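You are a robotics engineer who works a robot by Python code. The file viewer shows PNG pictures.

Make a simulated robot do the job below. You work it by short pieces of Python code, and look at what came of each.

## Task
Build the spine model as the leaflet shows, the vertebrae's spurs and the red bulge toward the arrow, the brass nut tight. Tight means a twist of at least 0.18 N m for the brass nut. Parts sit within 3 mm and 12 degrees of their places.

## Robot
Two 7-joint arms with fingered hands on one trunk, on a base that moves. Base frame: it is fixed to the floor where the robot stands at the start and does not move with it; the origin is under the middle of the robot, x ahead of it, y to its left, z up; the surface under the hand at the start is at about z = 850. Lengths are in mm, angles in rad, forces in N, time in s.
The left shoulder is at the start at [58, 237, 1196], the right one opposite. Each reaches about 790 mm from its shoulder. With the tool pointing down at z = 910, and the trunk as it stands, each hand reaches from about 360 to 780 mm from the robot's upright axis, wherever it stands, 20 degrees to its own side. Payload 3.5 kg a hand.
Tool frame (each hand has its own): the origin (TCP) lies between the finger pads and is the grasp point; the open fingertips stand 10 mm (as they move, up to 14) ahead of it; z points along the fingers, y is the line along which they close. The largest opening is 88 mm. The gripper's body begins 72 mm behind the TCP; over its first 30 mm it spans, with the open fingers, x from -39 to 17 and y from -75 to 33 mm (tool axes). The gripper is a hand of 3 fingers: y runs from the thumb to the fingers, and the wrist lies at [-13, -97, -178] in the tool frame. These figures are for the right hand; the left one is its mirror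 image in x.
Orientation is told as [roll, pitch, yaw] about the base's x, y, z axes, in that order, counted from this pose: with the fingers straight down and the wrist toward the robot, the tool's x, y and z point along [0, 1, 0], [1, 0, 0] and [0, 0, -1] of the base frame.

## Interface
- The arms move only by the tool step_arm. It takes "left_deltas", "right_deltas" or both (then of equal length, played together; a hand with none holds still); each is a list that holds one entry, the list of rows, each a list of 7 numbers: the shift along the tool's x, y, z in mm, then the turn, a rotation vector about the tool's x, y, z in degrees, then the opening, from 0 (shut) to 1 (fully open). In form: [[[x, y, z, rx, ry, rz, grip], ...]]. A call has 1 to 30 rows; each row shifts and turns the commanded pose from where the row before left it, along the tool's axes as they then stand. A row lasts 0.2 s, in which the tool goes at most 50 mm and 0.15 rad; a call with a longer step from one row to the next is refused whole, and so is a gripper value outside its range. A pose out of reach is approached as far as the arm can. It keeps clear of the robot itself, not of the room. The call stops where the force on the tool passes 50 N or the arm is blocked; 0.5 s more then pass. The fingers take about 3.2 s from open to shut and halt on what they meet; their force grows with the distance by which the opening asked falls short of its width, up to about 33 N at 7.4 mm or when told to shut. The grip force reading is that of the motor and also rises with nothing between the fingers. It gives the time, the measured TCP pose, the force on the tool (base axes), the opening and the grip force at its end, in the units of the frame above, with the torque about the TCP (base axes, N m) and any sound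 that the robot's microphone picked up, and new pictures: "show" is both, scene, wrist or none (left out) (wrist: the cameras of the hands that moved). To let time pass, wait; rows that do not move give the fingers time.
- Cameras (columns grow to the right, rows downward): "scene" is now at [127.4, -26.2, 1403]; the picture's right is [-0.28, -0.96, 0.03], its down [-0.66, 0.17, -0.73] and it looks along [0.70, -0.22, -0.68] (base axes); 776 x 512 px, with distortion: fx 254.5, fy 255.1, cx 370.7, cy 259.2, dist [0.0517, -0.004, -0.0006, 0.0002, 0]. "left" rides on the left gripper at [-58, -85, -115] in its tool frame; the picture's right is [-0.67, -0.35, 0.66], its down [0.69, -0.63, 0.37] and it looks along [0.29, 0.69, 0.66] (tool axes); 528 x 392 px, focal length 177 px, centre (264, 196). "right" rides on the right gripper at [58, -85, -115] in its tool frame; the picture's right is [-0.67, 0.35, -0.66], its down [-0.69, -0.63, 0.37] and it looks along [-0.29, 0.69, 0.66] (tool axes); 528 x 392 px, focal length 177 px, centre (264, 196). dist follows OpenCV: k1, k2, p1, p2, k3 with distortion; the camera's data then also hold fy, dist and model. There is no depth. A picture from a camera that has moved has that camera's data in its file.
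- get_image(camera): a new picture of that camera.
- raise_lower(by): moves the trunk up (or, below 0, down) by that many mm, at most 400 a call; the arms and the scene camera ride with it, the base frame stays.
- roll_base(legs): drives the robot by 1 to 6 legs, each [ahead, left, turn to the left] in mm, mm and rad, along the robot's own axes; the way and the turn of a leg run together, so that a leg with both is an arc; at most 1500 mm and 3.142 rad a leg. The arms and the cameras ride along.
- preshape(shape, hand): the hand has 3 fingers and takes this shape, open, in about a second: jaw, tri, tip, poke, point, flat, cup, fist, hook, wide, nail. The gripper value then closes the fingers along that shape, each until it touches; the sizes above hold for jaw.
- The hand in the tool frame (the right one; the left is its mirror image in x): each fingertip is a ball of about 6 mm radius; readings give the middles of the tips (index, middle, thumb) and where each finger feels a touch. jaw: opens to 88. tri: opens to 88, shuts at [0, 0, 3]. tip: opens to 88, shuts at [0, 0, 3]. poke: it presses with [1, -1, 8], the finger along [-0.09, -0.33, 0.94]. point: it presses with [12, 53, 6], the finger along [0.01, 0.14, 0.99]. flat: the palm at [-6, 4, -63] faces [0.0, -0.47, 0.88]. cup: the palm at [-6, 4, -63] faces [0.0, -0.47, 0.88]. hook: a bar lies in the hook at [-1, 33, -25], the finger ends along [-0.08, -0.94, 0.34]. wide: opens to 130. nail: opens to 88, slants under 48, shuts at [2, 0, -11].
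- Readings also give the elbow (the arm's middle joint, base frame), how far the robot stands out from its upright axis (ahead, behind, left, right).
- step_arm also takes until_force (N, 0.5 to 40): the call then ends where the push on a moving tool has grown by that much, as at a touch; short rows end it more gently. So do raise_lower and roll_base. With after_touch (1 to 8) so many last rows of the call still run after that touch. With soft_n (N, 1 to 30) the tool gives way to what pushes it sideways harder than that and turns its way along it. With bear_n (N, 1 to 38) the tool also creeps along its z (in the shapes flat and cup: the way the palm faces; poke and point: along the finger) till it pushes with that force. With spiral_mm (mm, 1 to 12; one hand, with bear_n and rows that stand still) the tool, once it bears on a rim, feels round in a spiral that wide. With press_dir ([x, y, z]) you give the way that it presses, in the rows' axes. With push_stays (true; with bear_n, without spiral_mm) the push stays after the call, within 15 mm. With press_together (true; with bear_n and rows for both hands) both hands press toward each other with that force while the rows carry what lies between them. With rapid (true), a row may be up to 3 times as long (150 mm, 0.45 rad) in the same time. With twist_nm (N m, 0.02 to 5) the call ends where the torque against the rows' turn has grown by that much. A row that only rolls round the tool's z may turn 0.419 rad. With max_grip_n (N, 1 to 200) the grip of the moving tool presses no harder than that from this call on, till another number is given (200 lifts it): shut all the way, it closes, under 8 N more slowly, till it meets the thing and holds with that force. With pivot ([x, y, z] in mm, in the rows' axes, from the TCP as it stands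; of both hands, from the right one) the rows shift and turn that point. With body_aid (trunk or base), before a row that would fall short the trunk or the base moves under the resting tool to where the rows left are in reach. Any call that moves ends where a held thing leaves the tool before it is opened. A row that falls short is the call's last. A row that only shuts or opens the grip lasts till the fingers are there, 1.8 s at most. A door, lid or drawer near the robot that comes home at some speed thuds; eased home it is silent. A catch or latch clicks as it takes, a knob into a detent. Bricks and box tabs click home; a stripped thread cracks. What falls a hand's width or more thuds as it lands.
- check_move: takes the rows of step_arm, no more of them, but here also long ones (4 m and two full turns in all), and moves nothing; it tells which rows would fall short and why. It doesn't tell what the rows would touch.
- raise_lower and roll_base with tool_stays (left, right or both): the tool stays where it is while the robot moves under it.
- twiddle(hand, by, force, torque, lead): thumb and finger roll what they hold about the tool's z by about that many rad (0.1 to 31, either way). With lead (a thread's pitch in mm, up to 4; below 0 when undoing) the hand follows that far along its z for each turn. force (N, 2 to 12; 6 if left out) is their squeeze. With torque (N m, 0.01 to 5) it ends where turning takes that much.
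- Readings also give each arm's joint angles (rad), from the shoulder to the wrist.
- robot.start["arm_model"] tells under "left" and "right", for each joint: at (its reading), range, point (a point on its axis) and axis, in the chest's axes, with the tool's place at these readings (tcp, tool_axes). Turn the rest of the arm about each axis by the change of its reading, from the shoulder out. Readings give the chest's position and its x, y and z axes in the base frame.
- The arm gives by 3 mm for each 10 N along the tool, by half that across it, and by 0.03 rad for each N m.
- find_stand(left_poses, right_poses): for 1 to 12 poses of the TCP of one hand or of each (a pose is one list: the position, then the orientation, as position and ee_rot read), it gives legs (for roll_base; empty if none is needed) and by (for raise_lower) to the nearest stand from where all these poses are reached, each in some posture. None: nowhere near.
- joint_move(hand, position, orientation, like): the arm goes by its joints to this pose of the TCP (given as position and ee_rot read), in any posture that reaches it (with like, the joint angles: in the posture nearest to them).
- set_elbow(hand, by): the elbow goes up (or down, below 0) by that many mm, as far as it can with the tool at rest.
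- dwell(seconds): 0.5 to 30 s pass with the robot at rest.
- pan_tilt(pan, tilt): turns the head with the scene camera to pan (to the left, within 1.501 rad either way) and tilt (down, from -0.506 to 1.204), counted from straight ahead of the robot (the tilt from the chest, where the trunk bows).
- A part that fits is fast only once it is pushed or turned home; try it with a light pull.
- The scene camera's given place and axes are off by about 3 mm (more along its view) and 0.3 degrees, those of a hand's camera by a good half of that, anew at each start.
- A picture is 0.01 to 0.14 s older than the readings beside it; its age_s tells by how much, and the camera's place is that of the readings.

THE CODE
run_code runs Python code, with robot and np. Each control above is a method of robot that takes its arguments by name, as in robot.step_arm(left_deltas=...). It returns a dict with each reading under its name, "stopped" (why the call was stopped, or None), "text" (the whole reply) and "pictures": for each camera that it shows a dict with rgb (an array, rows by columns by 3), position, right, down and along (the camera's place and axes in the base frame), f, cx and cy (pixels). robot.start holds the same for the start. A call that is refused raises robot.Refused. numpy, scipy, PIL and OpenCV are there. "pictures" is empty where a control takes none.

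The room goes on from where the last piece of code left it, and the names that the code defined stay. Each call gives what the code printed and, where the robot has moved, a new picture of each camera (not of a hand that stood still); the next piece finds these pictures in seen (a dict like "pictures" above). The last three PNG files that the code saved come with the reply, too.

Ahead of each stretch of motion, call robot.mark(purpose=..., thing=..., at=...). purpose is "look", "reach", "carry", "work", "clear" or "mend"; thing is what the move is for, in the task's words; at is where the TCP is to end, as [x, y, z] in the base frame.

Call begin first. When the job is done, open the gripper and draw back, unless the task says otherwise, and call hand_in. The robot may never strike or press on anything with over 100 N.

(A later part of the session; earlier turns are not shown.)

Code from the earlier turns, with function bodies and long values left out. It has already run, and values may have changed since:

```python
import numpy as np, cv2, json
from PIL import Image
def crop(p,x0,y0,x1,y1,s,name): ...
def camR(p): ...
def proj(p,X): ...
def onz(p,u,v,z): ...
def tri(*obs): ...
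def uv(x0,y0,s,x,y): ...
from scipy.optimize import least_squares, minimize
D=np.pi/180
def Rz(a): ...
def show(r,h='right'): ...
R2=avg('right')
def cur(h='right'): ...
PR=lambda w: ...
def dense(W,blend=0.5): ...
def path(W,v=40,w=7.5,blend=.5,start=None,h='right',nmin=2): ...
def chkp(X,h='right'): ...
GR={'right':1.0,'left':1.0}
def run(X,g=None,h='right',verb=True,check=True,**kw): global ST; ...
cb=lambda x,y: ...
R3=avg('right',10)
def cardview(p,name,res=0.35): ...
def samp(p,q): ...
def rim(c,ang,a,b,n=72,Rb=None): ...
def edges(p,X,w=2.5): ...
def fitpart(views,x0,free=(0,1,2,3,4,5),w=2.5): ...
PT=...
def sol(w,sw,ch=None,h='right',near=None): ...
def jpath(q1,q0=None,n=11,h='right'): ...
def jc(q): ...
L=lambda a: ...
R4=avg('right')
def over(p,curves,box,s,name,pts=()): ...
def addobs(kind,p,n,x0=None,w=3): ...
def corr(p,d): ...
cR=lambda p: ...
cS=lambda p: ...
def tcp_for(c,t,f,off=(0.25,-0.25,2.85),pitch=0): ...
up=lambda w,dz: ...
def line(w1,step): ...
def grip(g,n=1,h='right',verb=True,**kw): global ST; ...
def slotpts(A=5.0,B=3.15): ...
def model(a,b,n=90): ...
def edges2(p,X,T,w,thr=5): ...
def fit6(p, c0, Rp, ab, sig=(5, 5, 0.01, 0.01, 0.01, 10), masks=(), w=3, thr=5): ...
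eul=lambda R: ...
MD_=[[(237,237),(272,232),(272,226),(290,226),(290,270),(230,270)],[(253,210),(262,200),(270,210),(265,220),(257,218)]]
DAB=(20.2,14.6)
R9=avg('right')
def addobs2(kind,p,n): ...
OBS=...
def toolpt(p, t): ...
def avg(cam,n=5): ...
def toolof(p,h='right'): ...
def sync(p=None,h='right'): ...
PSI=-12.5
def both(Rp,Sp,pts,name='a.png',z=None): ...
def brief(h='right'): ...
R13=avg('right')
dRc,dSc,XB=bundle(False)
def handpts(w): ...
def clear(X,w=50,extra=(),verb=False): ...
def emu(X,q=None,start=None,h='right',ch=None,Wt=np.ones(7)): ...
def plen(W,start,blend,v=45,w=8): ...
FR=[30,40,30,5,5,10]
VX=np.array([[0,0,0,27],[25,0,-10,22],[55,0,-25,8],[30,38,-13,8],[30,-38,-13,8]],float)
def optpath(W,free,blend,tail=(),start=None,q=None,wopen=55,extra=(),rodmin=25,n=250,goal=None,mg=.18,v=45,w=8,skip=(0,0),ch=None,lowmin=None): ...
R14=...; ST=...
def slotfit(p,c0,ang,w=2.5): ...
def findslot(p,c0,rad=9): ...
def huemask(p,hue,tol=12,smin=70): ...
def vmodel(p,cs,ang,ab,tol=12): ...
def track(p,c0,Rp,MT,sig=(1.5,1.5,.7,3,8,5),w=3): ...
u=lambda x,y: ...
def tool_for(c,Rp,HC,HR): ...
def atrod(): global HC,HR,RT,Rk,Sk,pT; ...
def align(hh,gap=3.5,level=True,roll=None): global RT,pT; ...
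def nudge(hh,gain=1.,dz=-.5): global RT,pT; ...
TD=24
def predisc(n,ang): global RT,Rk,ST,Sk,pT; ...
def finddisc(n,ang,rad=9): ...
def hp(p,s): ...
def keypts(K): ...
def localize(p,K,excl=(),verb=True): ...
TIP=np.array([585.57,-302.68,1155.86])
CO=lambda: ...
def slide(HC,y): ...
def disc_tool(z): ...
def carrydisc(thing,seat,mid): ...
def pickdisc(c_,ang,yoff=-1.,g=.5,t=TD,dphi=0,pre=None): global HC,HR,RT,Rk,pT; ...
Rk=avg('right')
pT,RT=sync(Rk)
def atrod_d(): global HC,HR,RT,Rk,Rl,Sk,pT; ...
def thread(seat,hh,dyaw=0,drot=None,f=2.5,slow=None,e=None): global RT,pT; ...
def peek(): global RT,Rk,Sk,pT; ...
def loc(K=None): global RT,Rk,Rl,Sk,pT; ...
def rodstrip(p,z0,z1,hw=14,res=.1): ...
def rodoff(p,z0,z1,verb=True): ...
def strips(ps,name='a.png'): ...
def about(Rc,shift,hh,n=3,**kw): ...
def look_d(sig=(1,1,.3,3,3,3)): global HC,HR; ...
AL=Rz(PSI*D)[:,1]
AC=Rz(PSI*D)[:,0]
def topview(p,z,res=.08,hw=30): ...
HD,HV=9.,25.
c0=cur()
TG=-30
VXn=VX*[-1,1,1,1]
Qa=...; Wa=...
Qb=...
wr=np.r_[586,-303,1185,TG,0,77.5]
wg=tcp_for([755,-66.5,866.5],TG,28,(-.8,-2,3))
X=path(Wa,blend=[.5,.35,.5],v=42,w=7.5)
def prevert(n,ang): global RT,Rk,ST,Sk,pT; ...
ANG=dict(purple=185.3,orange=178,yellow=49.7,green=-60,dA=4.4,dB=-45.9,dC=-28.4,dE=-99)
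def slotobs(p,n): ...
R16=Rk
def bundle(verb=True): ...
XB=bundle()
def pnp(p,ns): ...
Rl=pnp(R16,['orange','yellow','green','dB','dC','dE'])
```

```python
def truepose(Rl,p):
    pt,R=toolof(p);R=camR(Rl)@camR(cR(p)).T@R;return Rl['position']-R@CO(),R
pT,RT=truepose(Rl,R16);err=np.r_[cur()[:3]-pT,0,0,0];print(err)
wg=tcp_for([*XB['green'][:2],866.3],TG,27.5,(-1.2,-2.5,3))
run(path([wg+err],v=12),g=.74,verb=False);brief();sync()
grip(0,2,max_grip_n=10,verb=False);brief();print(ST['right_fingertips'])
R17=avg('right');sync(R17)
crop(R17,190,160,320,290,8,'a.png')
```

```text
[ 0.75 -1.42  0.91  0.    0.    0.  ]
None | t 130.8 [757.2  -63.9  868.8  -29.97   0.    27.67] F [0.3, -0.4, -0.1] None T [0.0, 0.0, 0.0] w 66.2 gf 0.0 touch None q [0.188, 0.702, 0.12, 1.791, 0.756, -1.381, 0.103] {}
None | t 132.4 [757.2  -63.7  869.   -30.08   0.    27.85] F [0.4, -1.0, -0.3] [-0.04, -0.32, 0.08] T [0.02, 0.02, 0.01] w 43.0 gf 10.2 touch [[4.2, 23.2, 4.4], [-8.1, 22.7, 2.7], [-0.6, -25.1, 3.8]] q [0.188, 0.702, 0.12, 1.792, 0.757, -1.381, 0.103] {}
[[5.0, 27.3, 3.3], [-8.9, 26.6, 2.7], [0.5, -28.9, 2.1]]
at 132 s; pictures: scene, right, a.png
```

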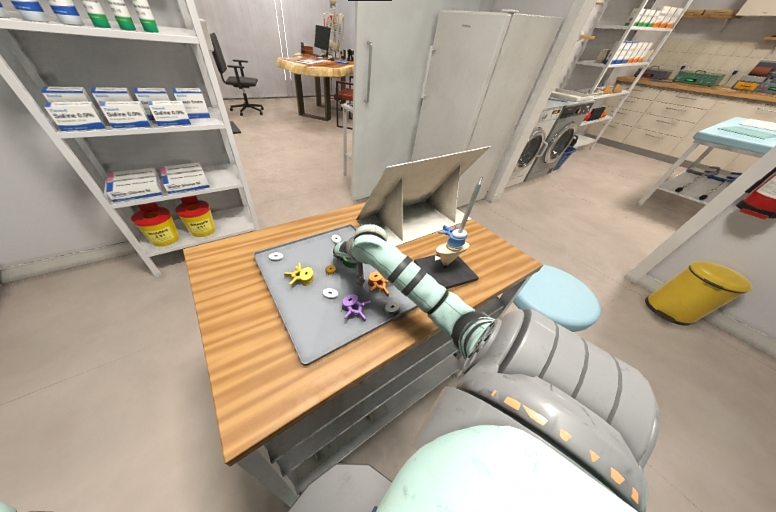

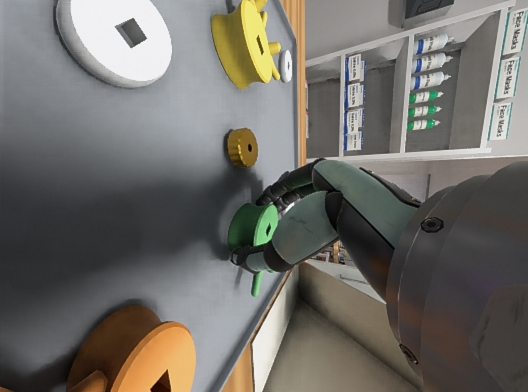

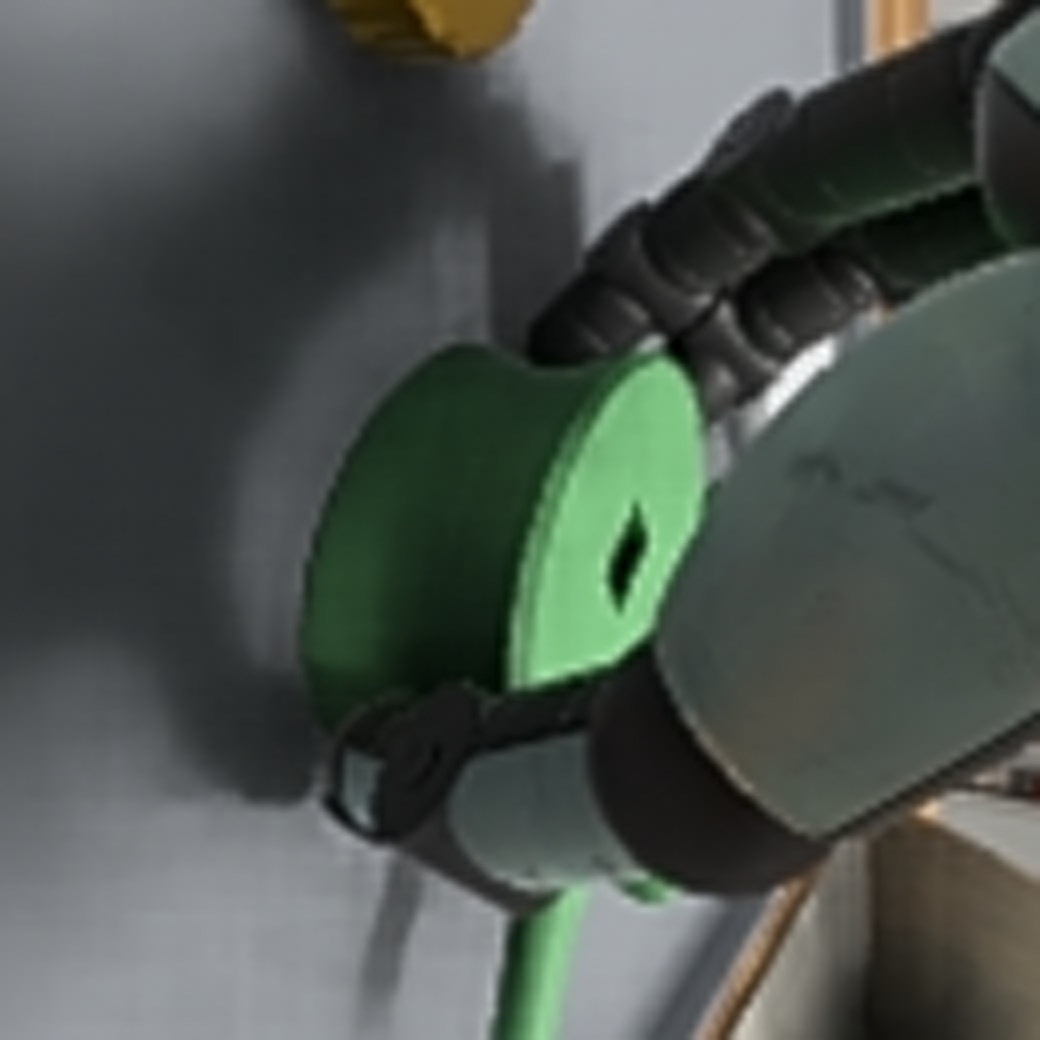

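```python
R16l=Rl
def slotobs(p,n):
    pc=cR(p);sc=np.linalg.norm(proj(pc,XB[n]+[1,0,0])-proj(pc,XB[n]))+np.linalg.norm(proj(pc,XB[n]+[0,1,0])-proj(pc,XB[n]))
    cs=findslot(pc,XB[n],3.5*sc);cs=findslot(pc,cs,3.2*sc)
    if sc>1.3 and n!='nut':cs,a_,_=slotfit(pc,cs,ANG[n])
    return proj(pc,cs)[0]
Rl=pnp(R17,['yellow','dB','nut']);pT,RT=truepose(Rl,R17);print(pT,cur())
cs,a_,_=slotfit(Rl,onz(Rl,*uv(190,160,8,628,557),879.1),-61);print(cs,a_,RT.T@(cs-pT))
ta=tri((R16l,*uv(150,150,6,378,782)),(cR(R3),*uv(140,190,6,280,897)));print(ta)
ta=onz(R16l,*uv(150,150,6,378,782),ta[0][2])
crop(R17,235,265,275,305,15,'b.png')
tb=onz(Rl,255.3,291.7,ta[2]);d1=ta-XB['green'];d2=tb-cs;print(d1,d2,np.arctan2(d1[1],d1[0])/D,np.arctan2(d2[1],d2[0])/D,np.linalg.norm(d1),np.linalg.norm(d2))
over(Rl,[rim(cs,-61,25,17.7),rim(cs-[0,0,25],-61,25,17.7)],(210,185,300,305),8,'a.png',[cs,tb])
over(R16l,[rim(XB['green'],-61,25,17.7),rim(XB['green']-[0,0,25],-61,25,17.7)],(175,185,265,305),8,'c.png',[XB['green'],ta])
```

```text
pnp [-1.42 -0.36  0.17 -0.01 -0.05 -0.05] [-0.1  0.   0.  -0.   0.1 -0. ]
[756.15 -63.06 868.25] [756.6  -63.44 869.71 -30.06   0.07  27.73]
[756.91 -65.93 879.1 ] -60.98637470394922 [-7.94 -0.69 -7.94]
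(array([ 735.92, -113.93,  872.58]), [0.1, 0.1])
[-19.32 -47.55  -6.54] [-17.65 -48.44  -6.52] -112.10716729413485 -110.01440431756046 51.7427692093938 51.968822438867264
at 132 s; pictures: b.png, a.png, c.png
```

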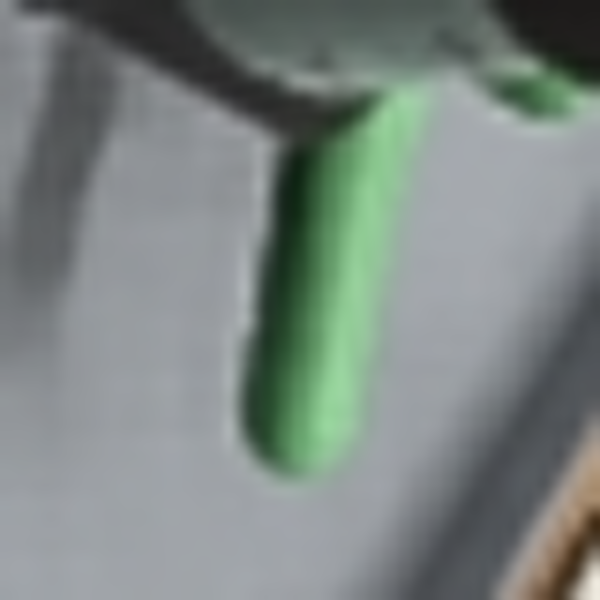

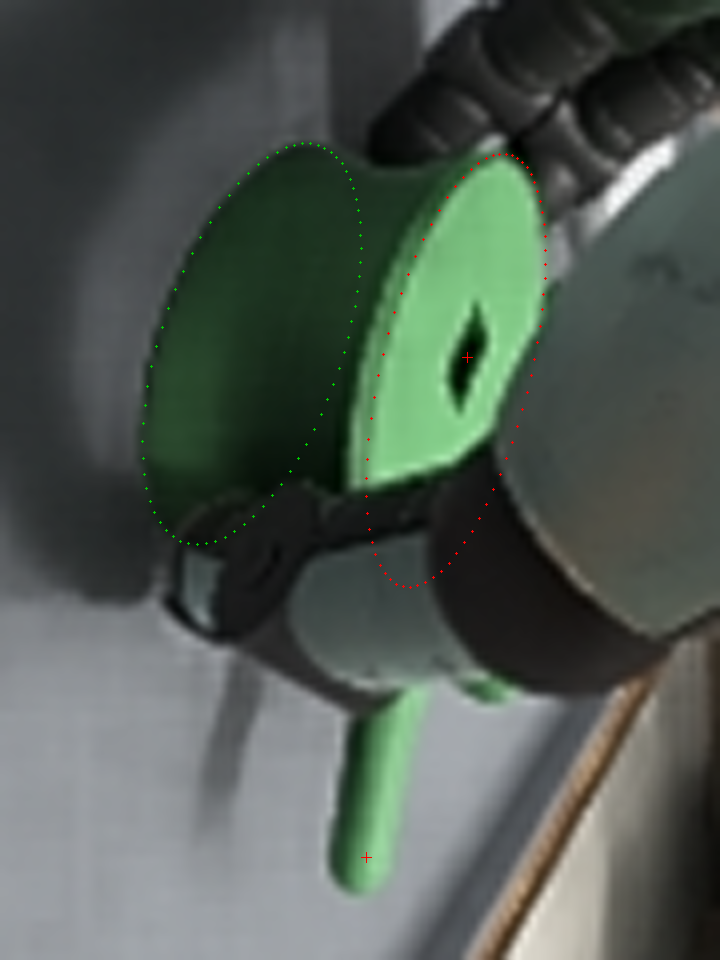

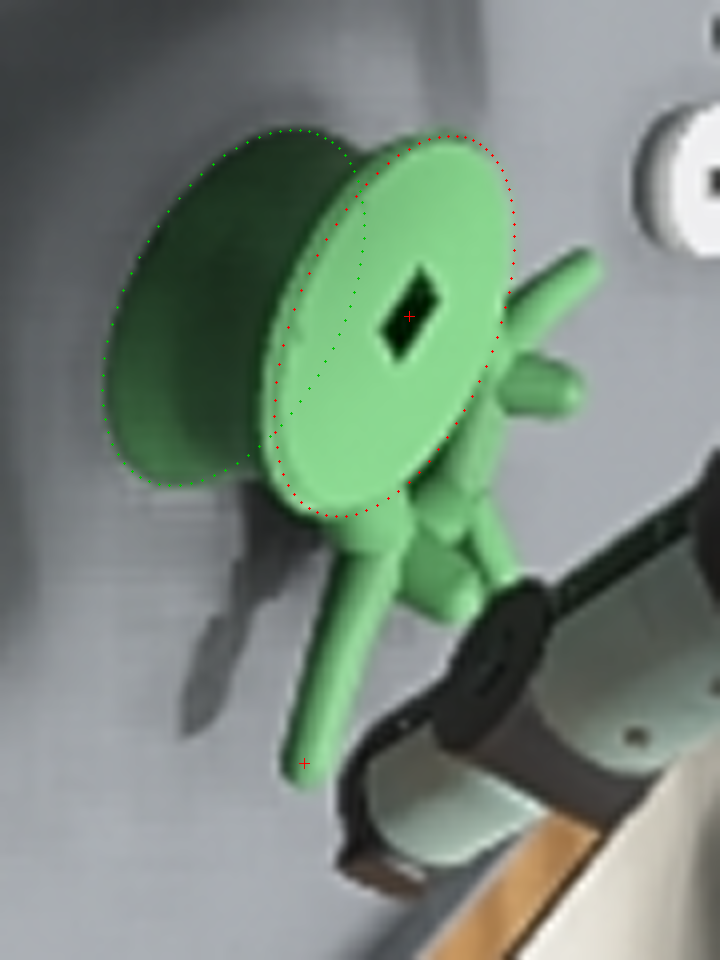

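```python
Rv=Rz(-60.2*D);HC,HR=RT.T@(cs-pT),RT.T@Rv
M,TM=model(25,17.7);Mb,Tb=M[:90]-[0,0,25],TM[:90]
q=proj(Rl,cs+M@Rv.T);k=(q[:,1]<243)&~((q[:,0]>273)&(q[:,1]>219));qb=proj(Rl,cs+Mb@Rv.T);kb=(qb[:,1]<250)&((qb[:,0]-240)+.28*(qb[:,1]-228)<0)
Xp=np.array([onz(Rl,*uv(235,265,15,*c_),872.6) for c_ in[(272,200),(263,250),(255,300),(247,350),(243,410),(265,465),(300,480),(345,455),(366,390),(378,330),(390,260),(402,200),(415,140)]]);Tp=np.gradient(Xp,axis=0);Tp/=np.linalg.norm(Tp,axis=1)[:,None]
X_=np.vstack([cs+M[k]@Rv.T,cs+Mb[kb]@Rv.T,Xp]);T_=np.vstack([TM[k]@Rv.T,Tb[kb]@Rv.T,Tp]);e,n,okk=edges2(Rl,X_,T_,1.5,6);X_=np.array([onz(Rl,*q,x[2]) for q,x in zip(e,X_)])
MT=(((X_-cs)@Rv)[okk],(T_@Rv)[okk]);print(len(MT[0]))
def carryvert(thing,seat,mid,VX,gap=16,mg=.1):
    c0=cur();wr=tool_for(TIP+[0,0,HV+gap],Rz(PSI*D),HC,HR);print(wr)
    W2,X2,Q2=optpath([up(c0,90),mid,wr+[8,8,42,0,0,0],wr],{1:[30,40,30,2,2,10]},.5,tail=[up(wr,-z) for z in(30,(wr[2]-seat)/2,wr[2]-seat-15)],extra=VX,rodmin=14,skip=(0,4),n=120,lowmin=945,v=38,w=7.7,mg=mg)
    print(Q2[-4:]);clear(X2,45,VX)
    robot.mark(purpose='carry',thing=thing,at=[585,-304,seat+16])
    if run(X2,verb=False):brief();return not ST['stopped']
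def look_v(K=None,sig=(.7,.7,.5,1.5,3,2)):
    global HC,HR
    loc(K);c_,R_,e,U=track(Rl,pT+RT@HC0,RT@HR0,MT,sig=sig,w=2);HC,HR=RT.T@(c_-pT),RT.T@R_
    bo=c_+R_@[0,0,-HV]-TIP;print('top',c_-TIP,'bottom',bo,'across/along',Rz(-PSI*D)@bo,eul(R_),e,ST['right_fingertips']);print('untracked',Rz(-PSI*D)@(pT+RT@(HC0+HR0@[0,0,-HV])-TIP),eul(RT@HR0))
    Image.fromarray(np.hstack([over(Rl,[U],(175,170,300,296),7,None,[TIP])[:880],strips([Rl,cS(Sk)],None)])).save('a.png')
HC0,HR0=HC,HR
if carryvert('green vertebra',999,[680,-180,1120,TG,0,50],VXn,gap=18):look_v()
```

```text
116
[ 582.94 -301.32 1188.01  -30.07    0.14   75.44]
cost 15.5 rows 18 minmargin 0.08 err 0.004
[[ 757.  -63.  960.  -30.    0.   28.]
 [ 780.  -34. 1104.  -22.   -5.   52.]
 [ 591. -293. 1230.  -30.    0.   75.]
 [ 583. -301. 1188.  -30.    0.   75.]]
[[-0.12  1.37  1.25  1.24  2.77 -2.6  -0.5 ]
 [-0.09  1.29  1.23  1.3   2.72 -2.6  -0.52]
 [-0.03  1.11  1.22  1.39  2.61 -2.62 -0.57]
 [ 0.05  0.9   1.23  1.42  2.46 -2.69 -0.67]]
card 54 rod [204, 204, 202, 196, 187, 180, 166, 149, 135, 124, 114, 101, 83, 57, 39, 24, 7, -5] low [847, 863, 890, 926, 961, 996, 1031, 1063, 1087, 1107, 1124, 1138, 1151, 1163, 1174, 1183, 1173, 1161]
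None | t 136.4 [ 584.6  -299.2  1188.6   -30.54    0.11   75.63] F [-0.4, 1.0, -0.8] None T [-0.03, -0.01, -0.02] w 42.8 gf 10.3 touch [[3.6, 22.5, 4.3], [-9.3, 23.0, 3.9], [-1.2, -24.7, 2.6]] q [-0.255, 1.386, 1.262, 1.265, 2.721, -2.414, -0.646] {}
loc [ 0.57 -1.3  -2.66 -0.06  0.21 -0.05] sd [0.47 0.42 0.2 ] shift at TCP [-2.27 -0.15  2.12] n 27347
top [-0.29  1.82 43.5 ] bottom [ 0.13  1.67 18.51] across/along [-0.24  1.65 18.51] [ -0.15  -1.   -11.73] (array([ 0.5, -0.2, -0.1, -0.1, -0.4,  0.7]), 0.07, 114) [[5.2, 25.6, 2.4], [-9.3, 26.0, 2.7], [0.5, -28.9, 2.1]]
untracked [-0.89  1.73 18.61] [ -0.04  -0.58 -12.39]
at 136 s; pictures: scene, right, a.png
```

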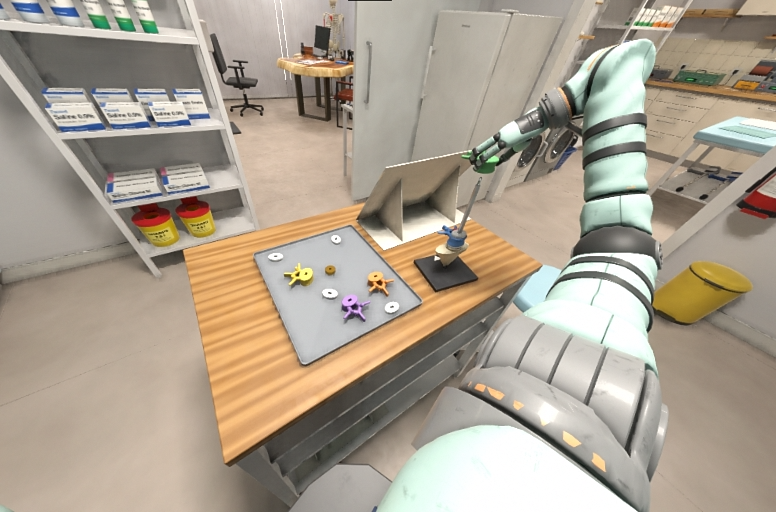

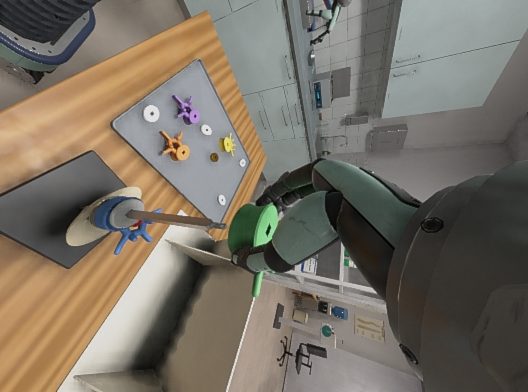

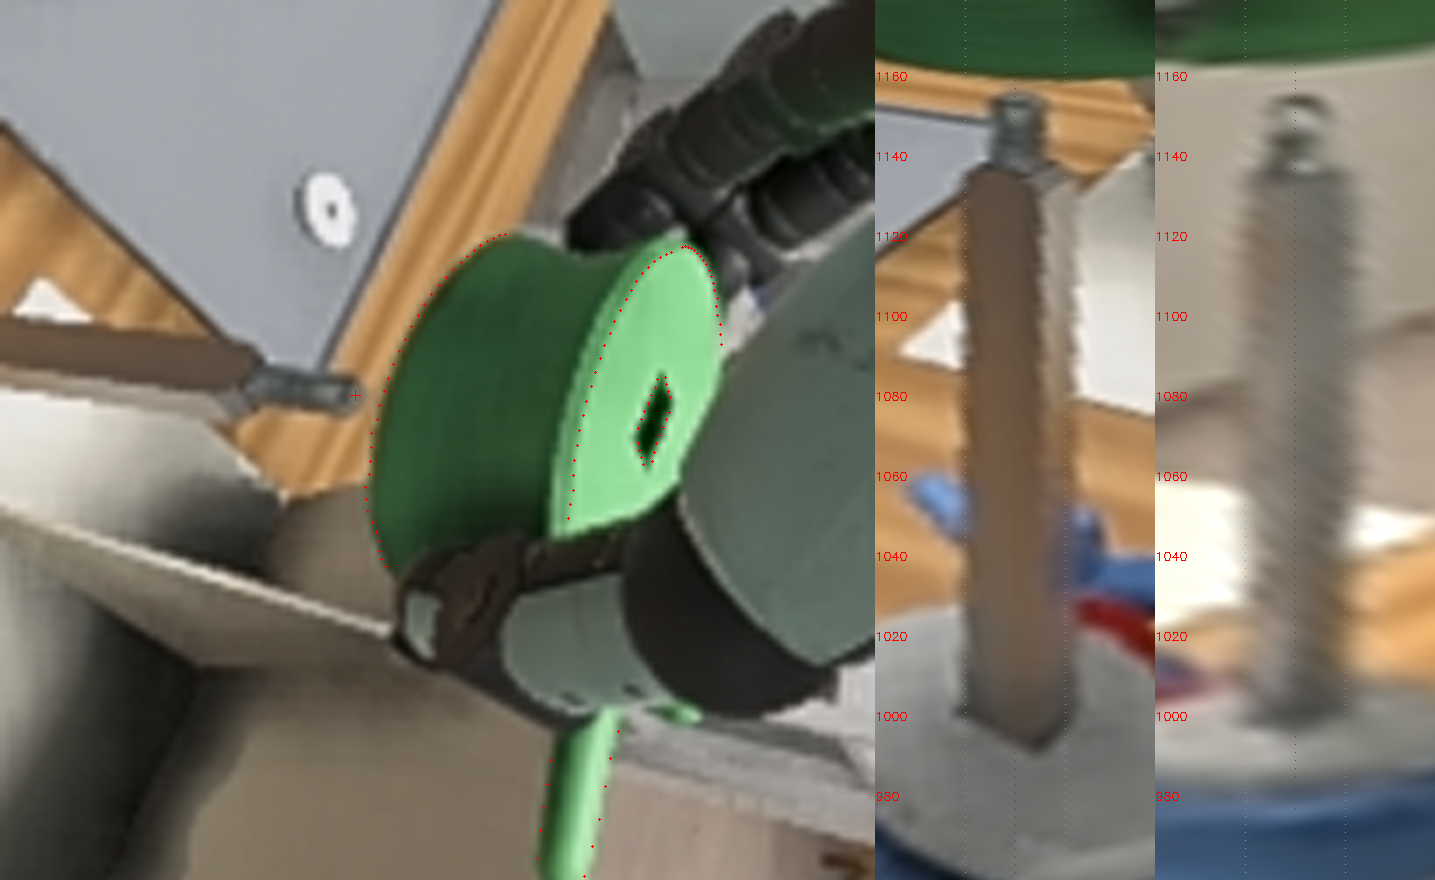

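```python
KG=Rl
thread(999,HV,dyaw=-.4,e=-.3*AC+1.9*AL);look_v(KG if pT[2]>1130 else None)
```

```text
stopped in row 19 (right hand): the force on the tool changed by as much as was asked; the commanded pose now lies on the row's line, as far along as the tool got | t 140.8 [ 583.4  -301.4  1137.7   -30.14    0.29   75.06] F [0.8, -0.6, -0.6] None T [0.0, 0.01, 0.0] w 42.1 gf 9.5 touch [[3.8, 22.7, 3.7], [-8.8, 22.6, 2.6], [-1.5, -25.5, 2.7]] q [-0.215, 1.251, 1.216, 1.353, 2.616, -2.377, -0.707] {}
rows 47 bottom [   1.2    -0.   1122.38] seat 999
loc [-0.72 -0.65 -1.54  0.    0.19 -0.06] sd [0.19 0.18 0.11] shift at TCP [-1.55 -0.31  0.46] n 50337
top [-0.79 -0.36 -7.53] bottom [ -0.47  -0.66 -32.53] across/along [ -0.31  -0.75 -32.53] [ -0.54  -0.88 -11.77] (array([ 0.4, -0.5,  0.4, -0.4, -0.6,  1.2]), 0.11, 114) [[4.0, 27.0, 3.0], [-9.0, 27.8, 2.6], [-1.3, -28.5, 2.2]]
untracked [ -0.9   -0.27 -32.9 ] [ -0.11  -0.29 -12.95]
at 141 s; pictures: scene, right, a.png
```

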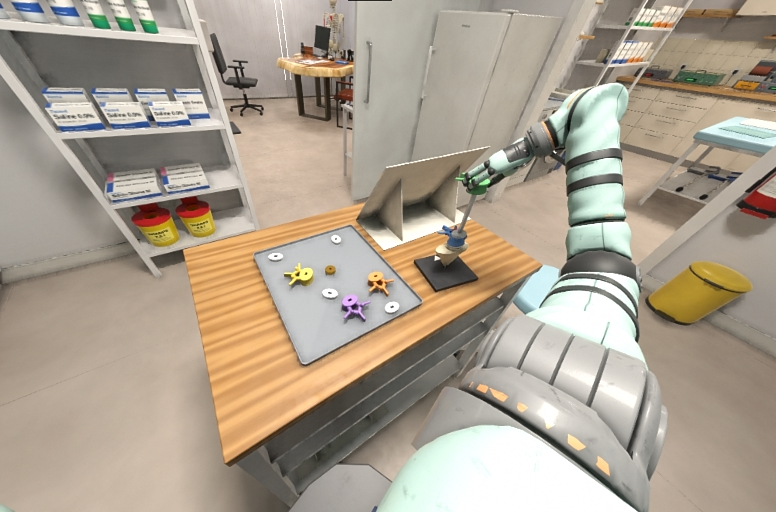

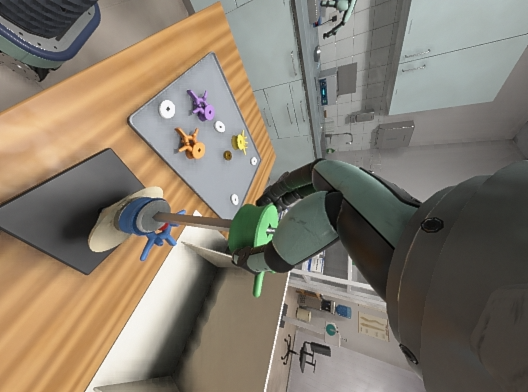

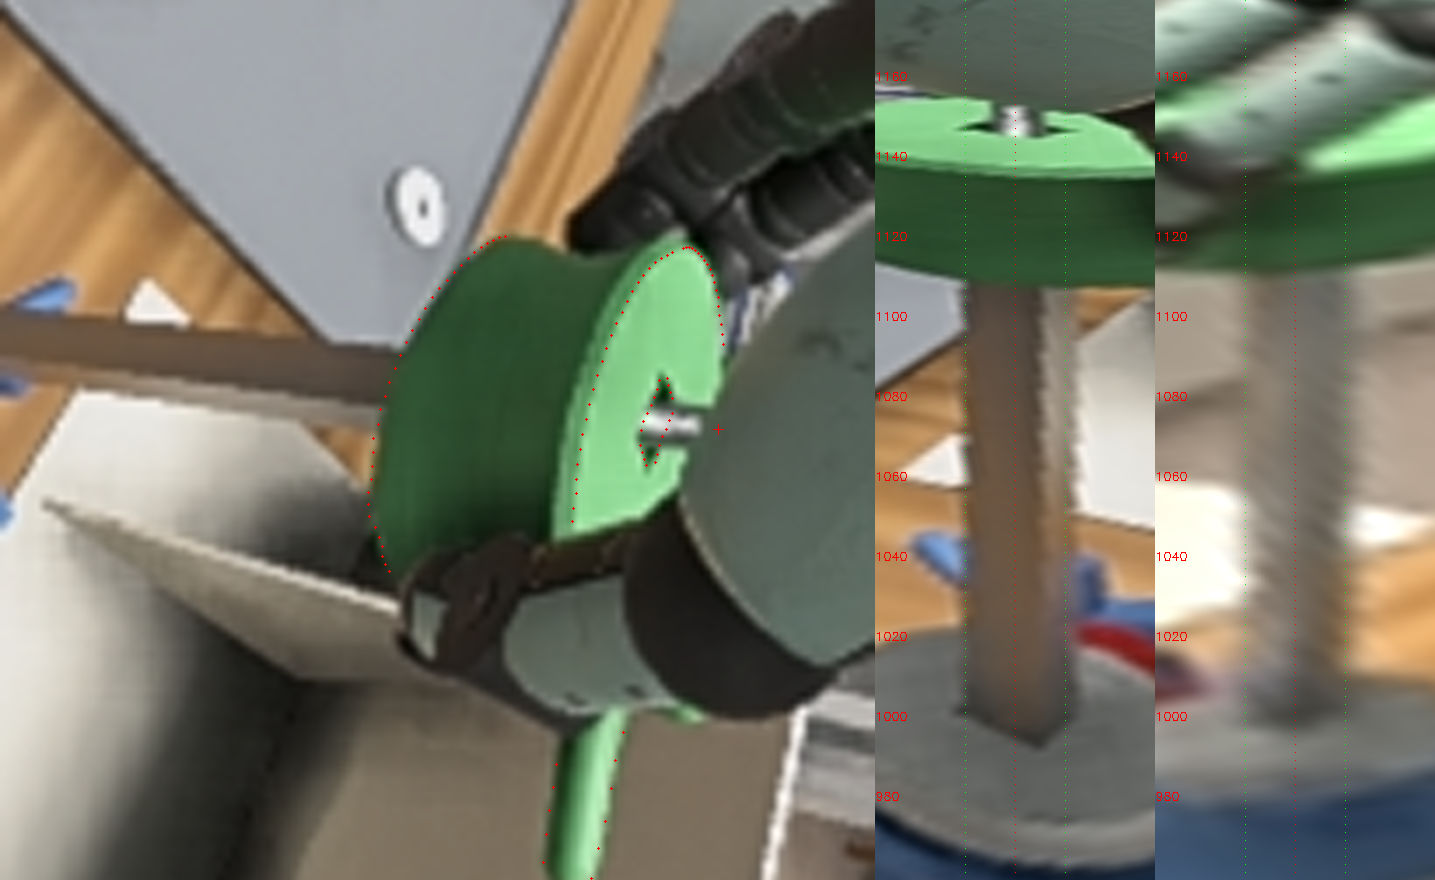

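```python
def down(seat,hh,f=5,sh=(0,0,0),dyaw=0):
    global pT,RT
    dz=(pT+RT@(HC+HR@[0,0,-hh]))[2]-seat;c0=cur();d=np.r_[sh,0,0,dyaw];zs=[1.5,4]
    while zs[-1]<dz+5:
        z=zs[-1];zs.append(z+(1.6 if z>dz-4 else min(5,dz-3.9-z+1)))
    run(np.array([up(c0+d*min(1,(i+1)/2),-z) for i,z in enumerate(zs)]),until_force=f,verb=False);brief()
    pT,RT=sync();print('rows',len(zs),'bottom',pT+RT@(HC+HR@[0,0,-hh])-[*TIP[:2],0],'seat',seat)
down(999,HV,sh=.4*AC);peek()
```

```text
stopped in row 29 (right hand): the force on the tool changed by as much as was asked; the commanded pose now lies on the row's line, as far along as the tool got | t 147.0 [ 584.2  -302.5  1018.1   -30.37    0.17   75.06] F [0.5, 2.9, 1.3] None T [0.02, 0.02, 0.01] w 41.4 gf 9.7 touch [[3.6, 23.9, 4.8], [-8.0, 22.6, 2.2], [-0.7, -24.9, 3.3]] q [-0.093, 0.956, 1.155, 1.422, 2.372, -2.37, -0.888] {}
rows 31 bottom [   0.37   -2.13 1002.41] seat 999
at 147 s; pictures: scene, right, a.png
```

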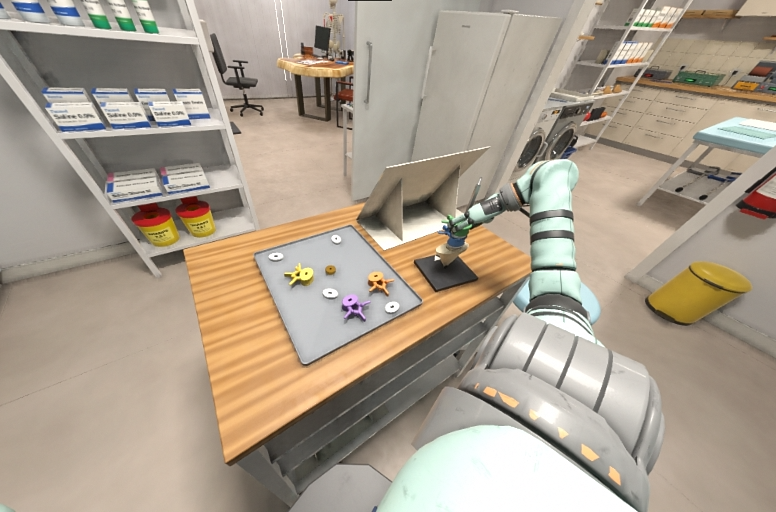

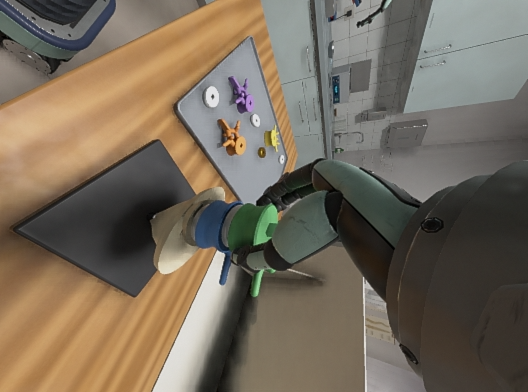

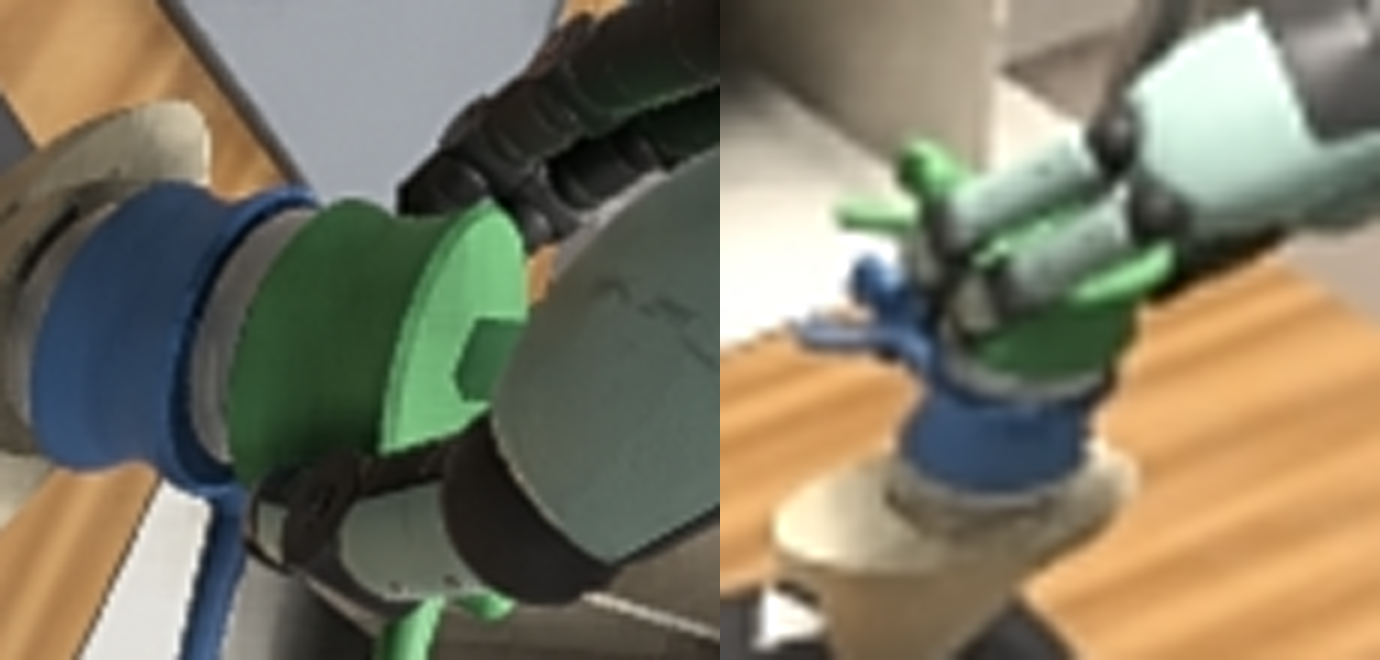

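```python
robot.mark(purpose='clear',thing='green vertebra',at=L(cur()[:3]))
grip(.76,verb=False);brief();loc(KG)
def stackfit(p,levels):
    cu=[]
    for z,ab in levels:cu.append(rim([TIP[0]-.3,TIP[1]-.4,z],PSI,*ab))
    return cu
over(Rl,stackfit(Rl,[(966,(25.7,18.3)),(991,(25.7,18.3)),(1000,(25,17.7)),(1025,(25,17.7))]),(170,180,300,280),9,'a.png')
c0=cur();wd=tcp_for([*XB['dC'][:2],860.5],TD,-28.4,(.3,-1,3.5),1.2)
W,X,Q=optpath([c0+[-20,4,30,0,0,0],c0+[-28,0,215,8,0,-8],np.r_[730,-50,1090,5,0,10],up(wd,27)],{1:[8,8,10,5,3,8],2:FR},[.5,.35,.5],tail=[wd],skip=(3,0),lowmin=925,n=150,wopen=62,rodmin=27)
print(Q[-1]);clear(X,62)
```

```text
None | t 148.3 [ 583.5  -302.8  1017.5   -30.37    0.23   74.94] F [-0.2, -0.7, 0.2] [0.41, 1.04, 0.55] T [-0.01, 0.0, -0.02] w 68.7 gf 0.0 touch None q [-0.094, 0.955, 1.155, 1.424, 2.37, -2.37, -0.888] {}
loc [-1.23 -0.33 -1.39 -0.05  0.07 -0.13] sd [0.19 0.16 0.1 ] shift at TCP [-1.47 -0.85 -0.3 ] n 43629
cost 22.7 rows 21 minmargin 0.20 err 0.004
[[ 564. -298. 1047.  -30.    0.   75.]
 [ 545. -270. 1202.  -20.  -10.   59.]
 [ 772.   55.  992.   22.  -17.   13.]
 [ 888.  112.  891.   24.    1.  -28.]]
[ 0.74  0.6  -0.26  1.18  0.71 -1.23  1.5 ]
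card 137 rod [6, 14, 24, 31, 35, 34, 50, 74, 72, 71, 75, 90, 115, 146, 181, 218, 254, 285, 314, 339, 355] low [1011, 1027, 1057, 1098, 1134, 1149, 1133, 1114, 1093, 1073, 1052, 1031, 1010, 988, 966, 945, 927, 911, 896, 883, 876]
at 148 s; pictures: scene, right, a.png
```

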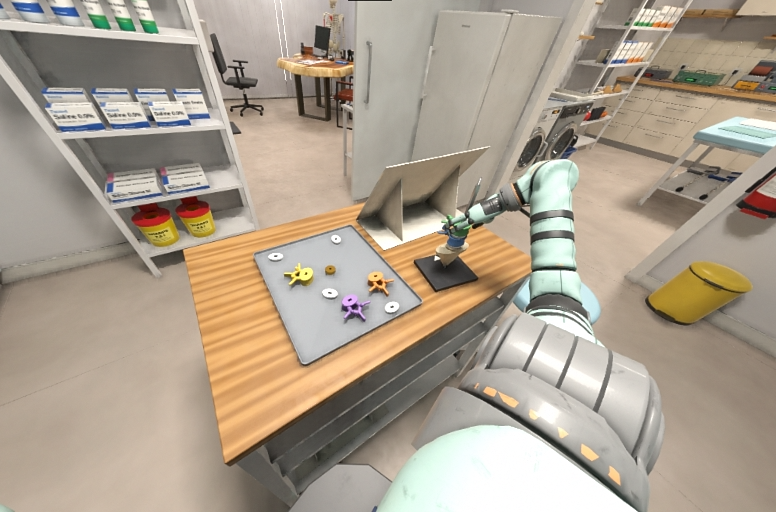

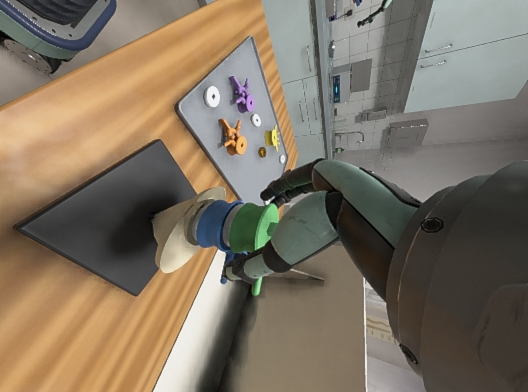

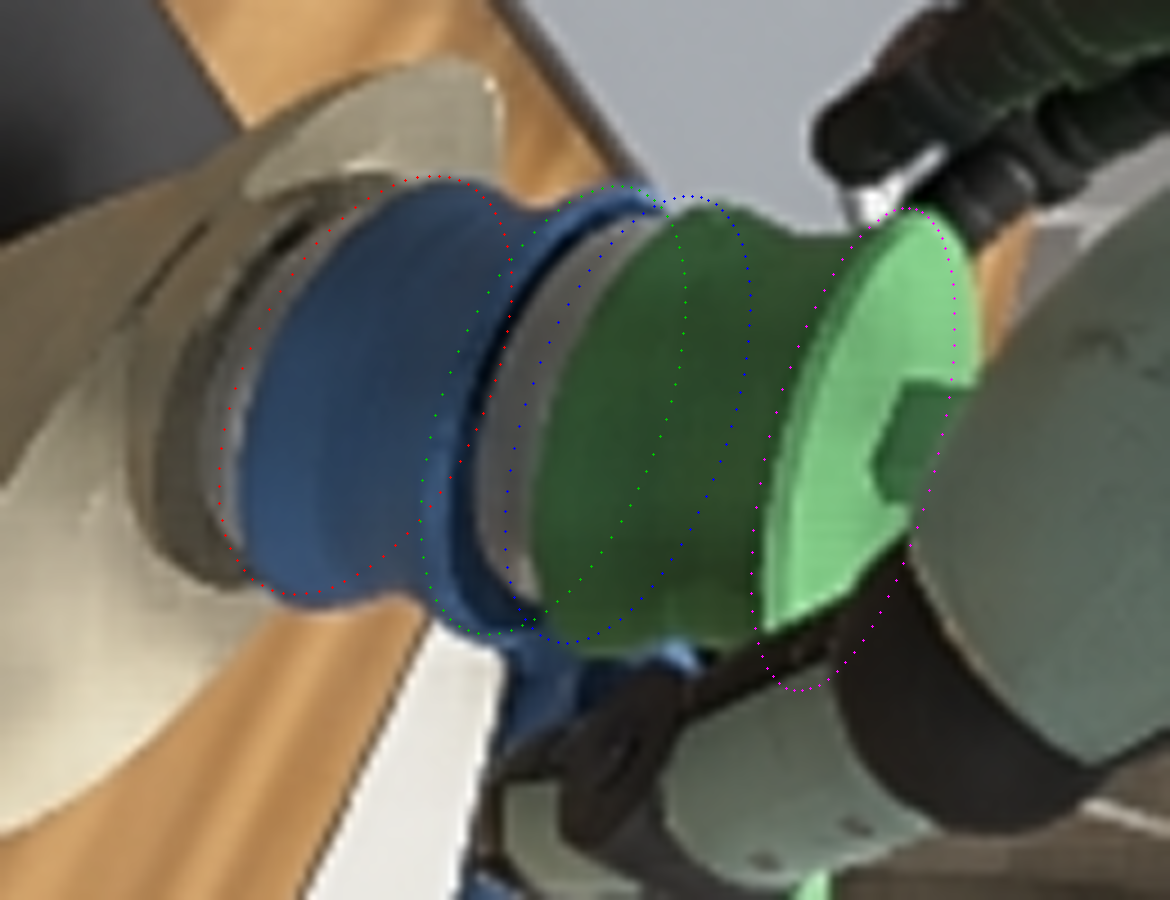

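```python
sync();X=path(W,blend=[.5,.35,.5],v=43,w=7.7);clear(X,62)
robot.mark(purpose='reach',thing='second plain disc',at=L(wd[:3]))
if run(X,verb=False):brief();predisc('dC',-28.4);c_,ang=finddisc('dC',-28.4)
```

```text
card 137 rod [6, 14, 23, 30, 36, 34, 43, 67, 73, 71, 72, 81, 100, 126, 157, 191, 226, 259, 289, 316, 340, 355] low [1010, 1026, 1055, 1093, 1129, 1151, 1138, 1121, 1102, 1082, 1063, 1043, 1023, 1003, 982, 961, 941, 925, 910, 895, 883, 876]
None | t 153.3 [888.2  111.9  889.7   23.78   1.15 -28.36] F [0.3, 0.0, -0.2] None T [-0.02, 0.0, 0.03] w 68.8 gf 0.0 touch None q [0.754, 0.613, -0.229, 1.237, 0.747, -1.33, 1.511] {}
scene (array([891.15, 111.22, 862.62, -68.99,  20.2 ,  14.6 ]), np.float64(0.21407491572438592))
[888.45 114.75 862.62] -28.168919729466054 [888.49 114.83 862.62] [  0.    -0.   -28.19] (0.05, 87)
at 161 s; pictures: scene, right, a.png, b.png
```

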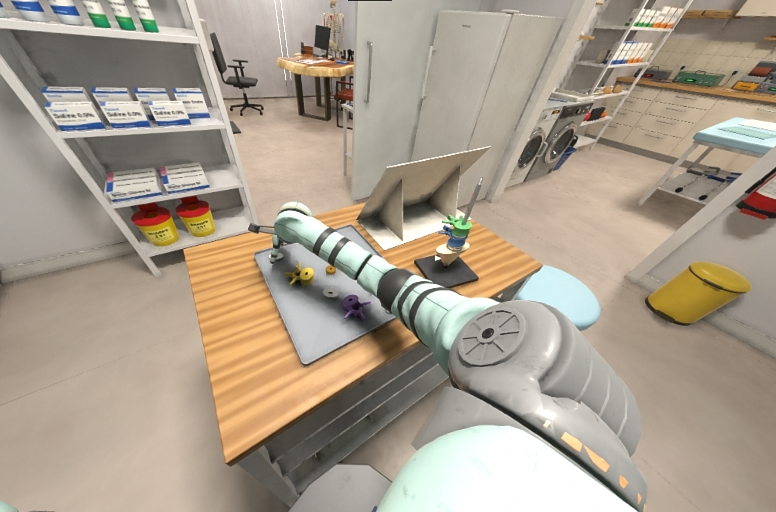

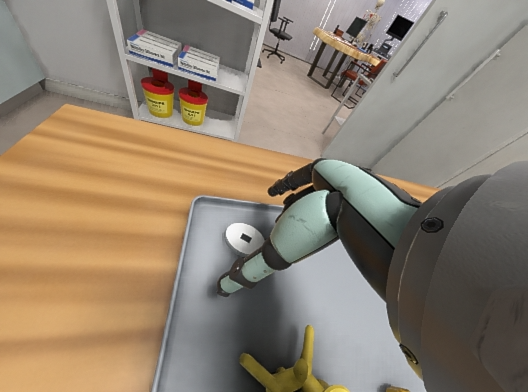

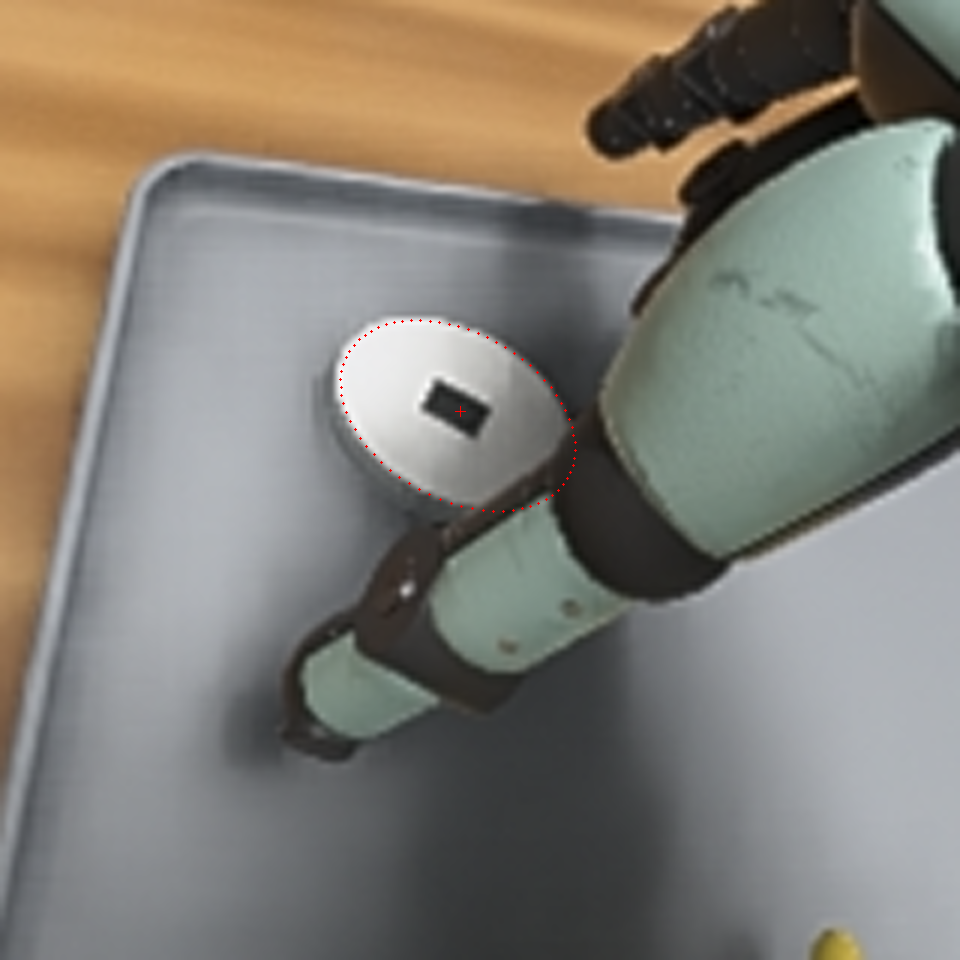

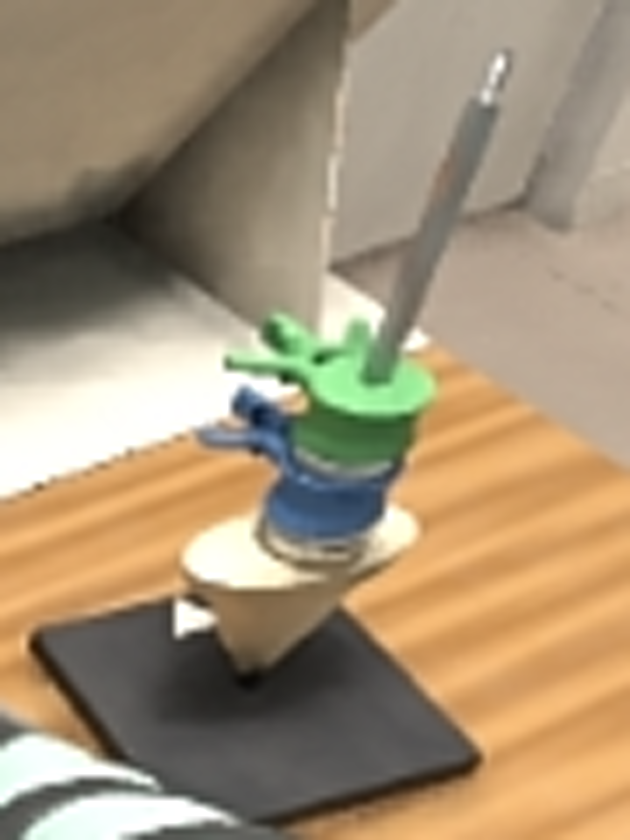

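```python
def avg(cam,n=2):
    ps=[robot.get_image(camera=cam)['pictures'][cam] for i in range(2 if cam!='scene' else 1)]
    if np.linalg.norm(ps[-1]['position']-ps[0]['position'])>.15:ps=ps[-1:]
    p=dict(ps[-1]);p['rgbf']=np.mean([np.asarray(q['rgb'],float) for q in ps],0);p['rgb']=np.clip(p['rgbf']+.5,0,255).astype(np.uint8)
    return p
print('rim',onz(cR(Rk),*uv(170,170,6,540,205),866))
def dmodel(p,c,R):
    M,T=model(*DAB);X=c+M@R.T;e,n,okk=edges2(p,X,T@R.T,1.5,8);q=proj(p,X)
    for m in MD_:okk&=np.array([cv2.pointPolygonTest(np.array(m,np.float32),(float(u),float(v)),False)<0 for u,v in q])
    X=np.array([onz(p,*q,c[2]) for q in e]);return ((X-c)@R)[okk],T[okk]
def pickdisc(c_,ang,yoff=-1.,g=.5,t=TD,dphi=0):
    global Rk,pT,RT,HC,HR,HC0,HR0,Rpick
    w=tcp_for([*c_[:2],860.5],t,ang+dphi,(0.3,yoff,3.5),1.2)
    c0=cur();d=w-c0;zs=[-d[2]]
    while zs[-1]>-4:zs.append(zs[-1]-(min(3.5,.5+.7*len(zs),zs[-1]-2.5) if zs[-1]>4 else 1.2))
    X=[np.r_[(c0+d*min(1,(i+1)/3))[:2],w[2]+z,(c0+d*min(1,(i+1)/3))[3:]] for i,z in enumerate(zs[1:])]
    run(np.array(X),g=g,until_force=2.8,verb=False,show='wrist');brief()
    Rk=dict(ST['pictures']['right']);Rk['rgbf']=Rk['rgb'].astype(float);pT,RT=sync(Rk);c2=findslot(cR(Rk),np.r_[c_[:2],pT[2]-1.9]);o=RT.T@(c2-[0,0,2]-pT);print('disc in tool',o,ST['right_fingertips'])
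    if abs(o[0]-.3)>2.5 or abs(o[1]-yoff)>3 or pT[2]>867:print('OFF');return
    run(np.array([up(cur(),-.7)]*4),g=0,verb=False,check=False,max_grip_n=7);grip(0,1,verb=False);brief();print(ST['right_fingertips'])
    Rpick=Rk=avg('right');pT,RT=sync(Rk);cs,a1,_=slotfit(cR(Rk),findslot(cR(Rk),np.r_[c_[:2],pT[2]-2]),ang)
    c2,R_,e,U=fit6(cR(Rk),cs,Rz(a1*D),DAB,masks=MD_,w=2);HC,HR=RT.T@(c2-pT),RT.T@R_;print(cs,a1,c2,eul(R_),e,'HC',HC);HC0,HR0=HC,HR
    over(cR(Rk),[U],(205,175,305,275),8,'a.png')
pickdisc(c_,ang)
```

```text
rim [927.85  97.93 866.  ]
stopped in row 14 (right hand): the force on the tool changed by as much as was asked; the commanded pose now lies on the row's line, as far along as the tool got | t 166.4 [887.1  112.8  865.7   24.29   1.09 -28.13] F [-0.1, 0.4, 1.2] None T [0.0, -0.06, 0.01] w 43.4 gf 0.1 touch [[-4.2, 28.8, 8.2], None, None] q [0.733, 0.593, -0.244, 1.19, 0.702, -1.239, 1.489] {}
disc in tool [-0.9  -0.24  3.88] [[-0.1, 28.0, 2.9], [-7.0, -3.0, -38.9], [-0.1, -28.6, 1.9]]
None | t 168.8 [886.7  113.2  865.2   24.29   1.09 -28.13] F [0.5, -0.8, 2.2] [1.06, -0.78, 1.57] T [-0.03, -0.06, 0.02] w 28.2 gf 7.1 touch [[-0.7, 15.7, 4.2], None, [1.9, -16.1, 1.9]] q [0.733, 0.593, -0.246, 1.192, 0.7, -1.237, 1.489] {}
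[[-0.2, 18.3, 3.4], [-7.0, -2.9, -48.3], [0.0, -20.5, 2.2]]
[887.34 114.86 862.2 ] -27.446931854118358 [887.54 115.08 862.2 ] [  0.    -0.   -26.12] (0.1, 68) HC [ 1.25 -0.45  2.77]
at 169 s; pictures: scene, right, a.png
```

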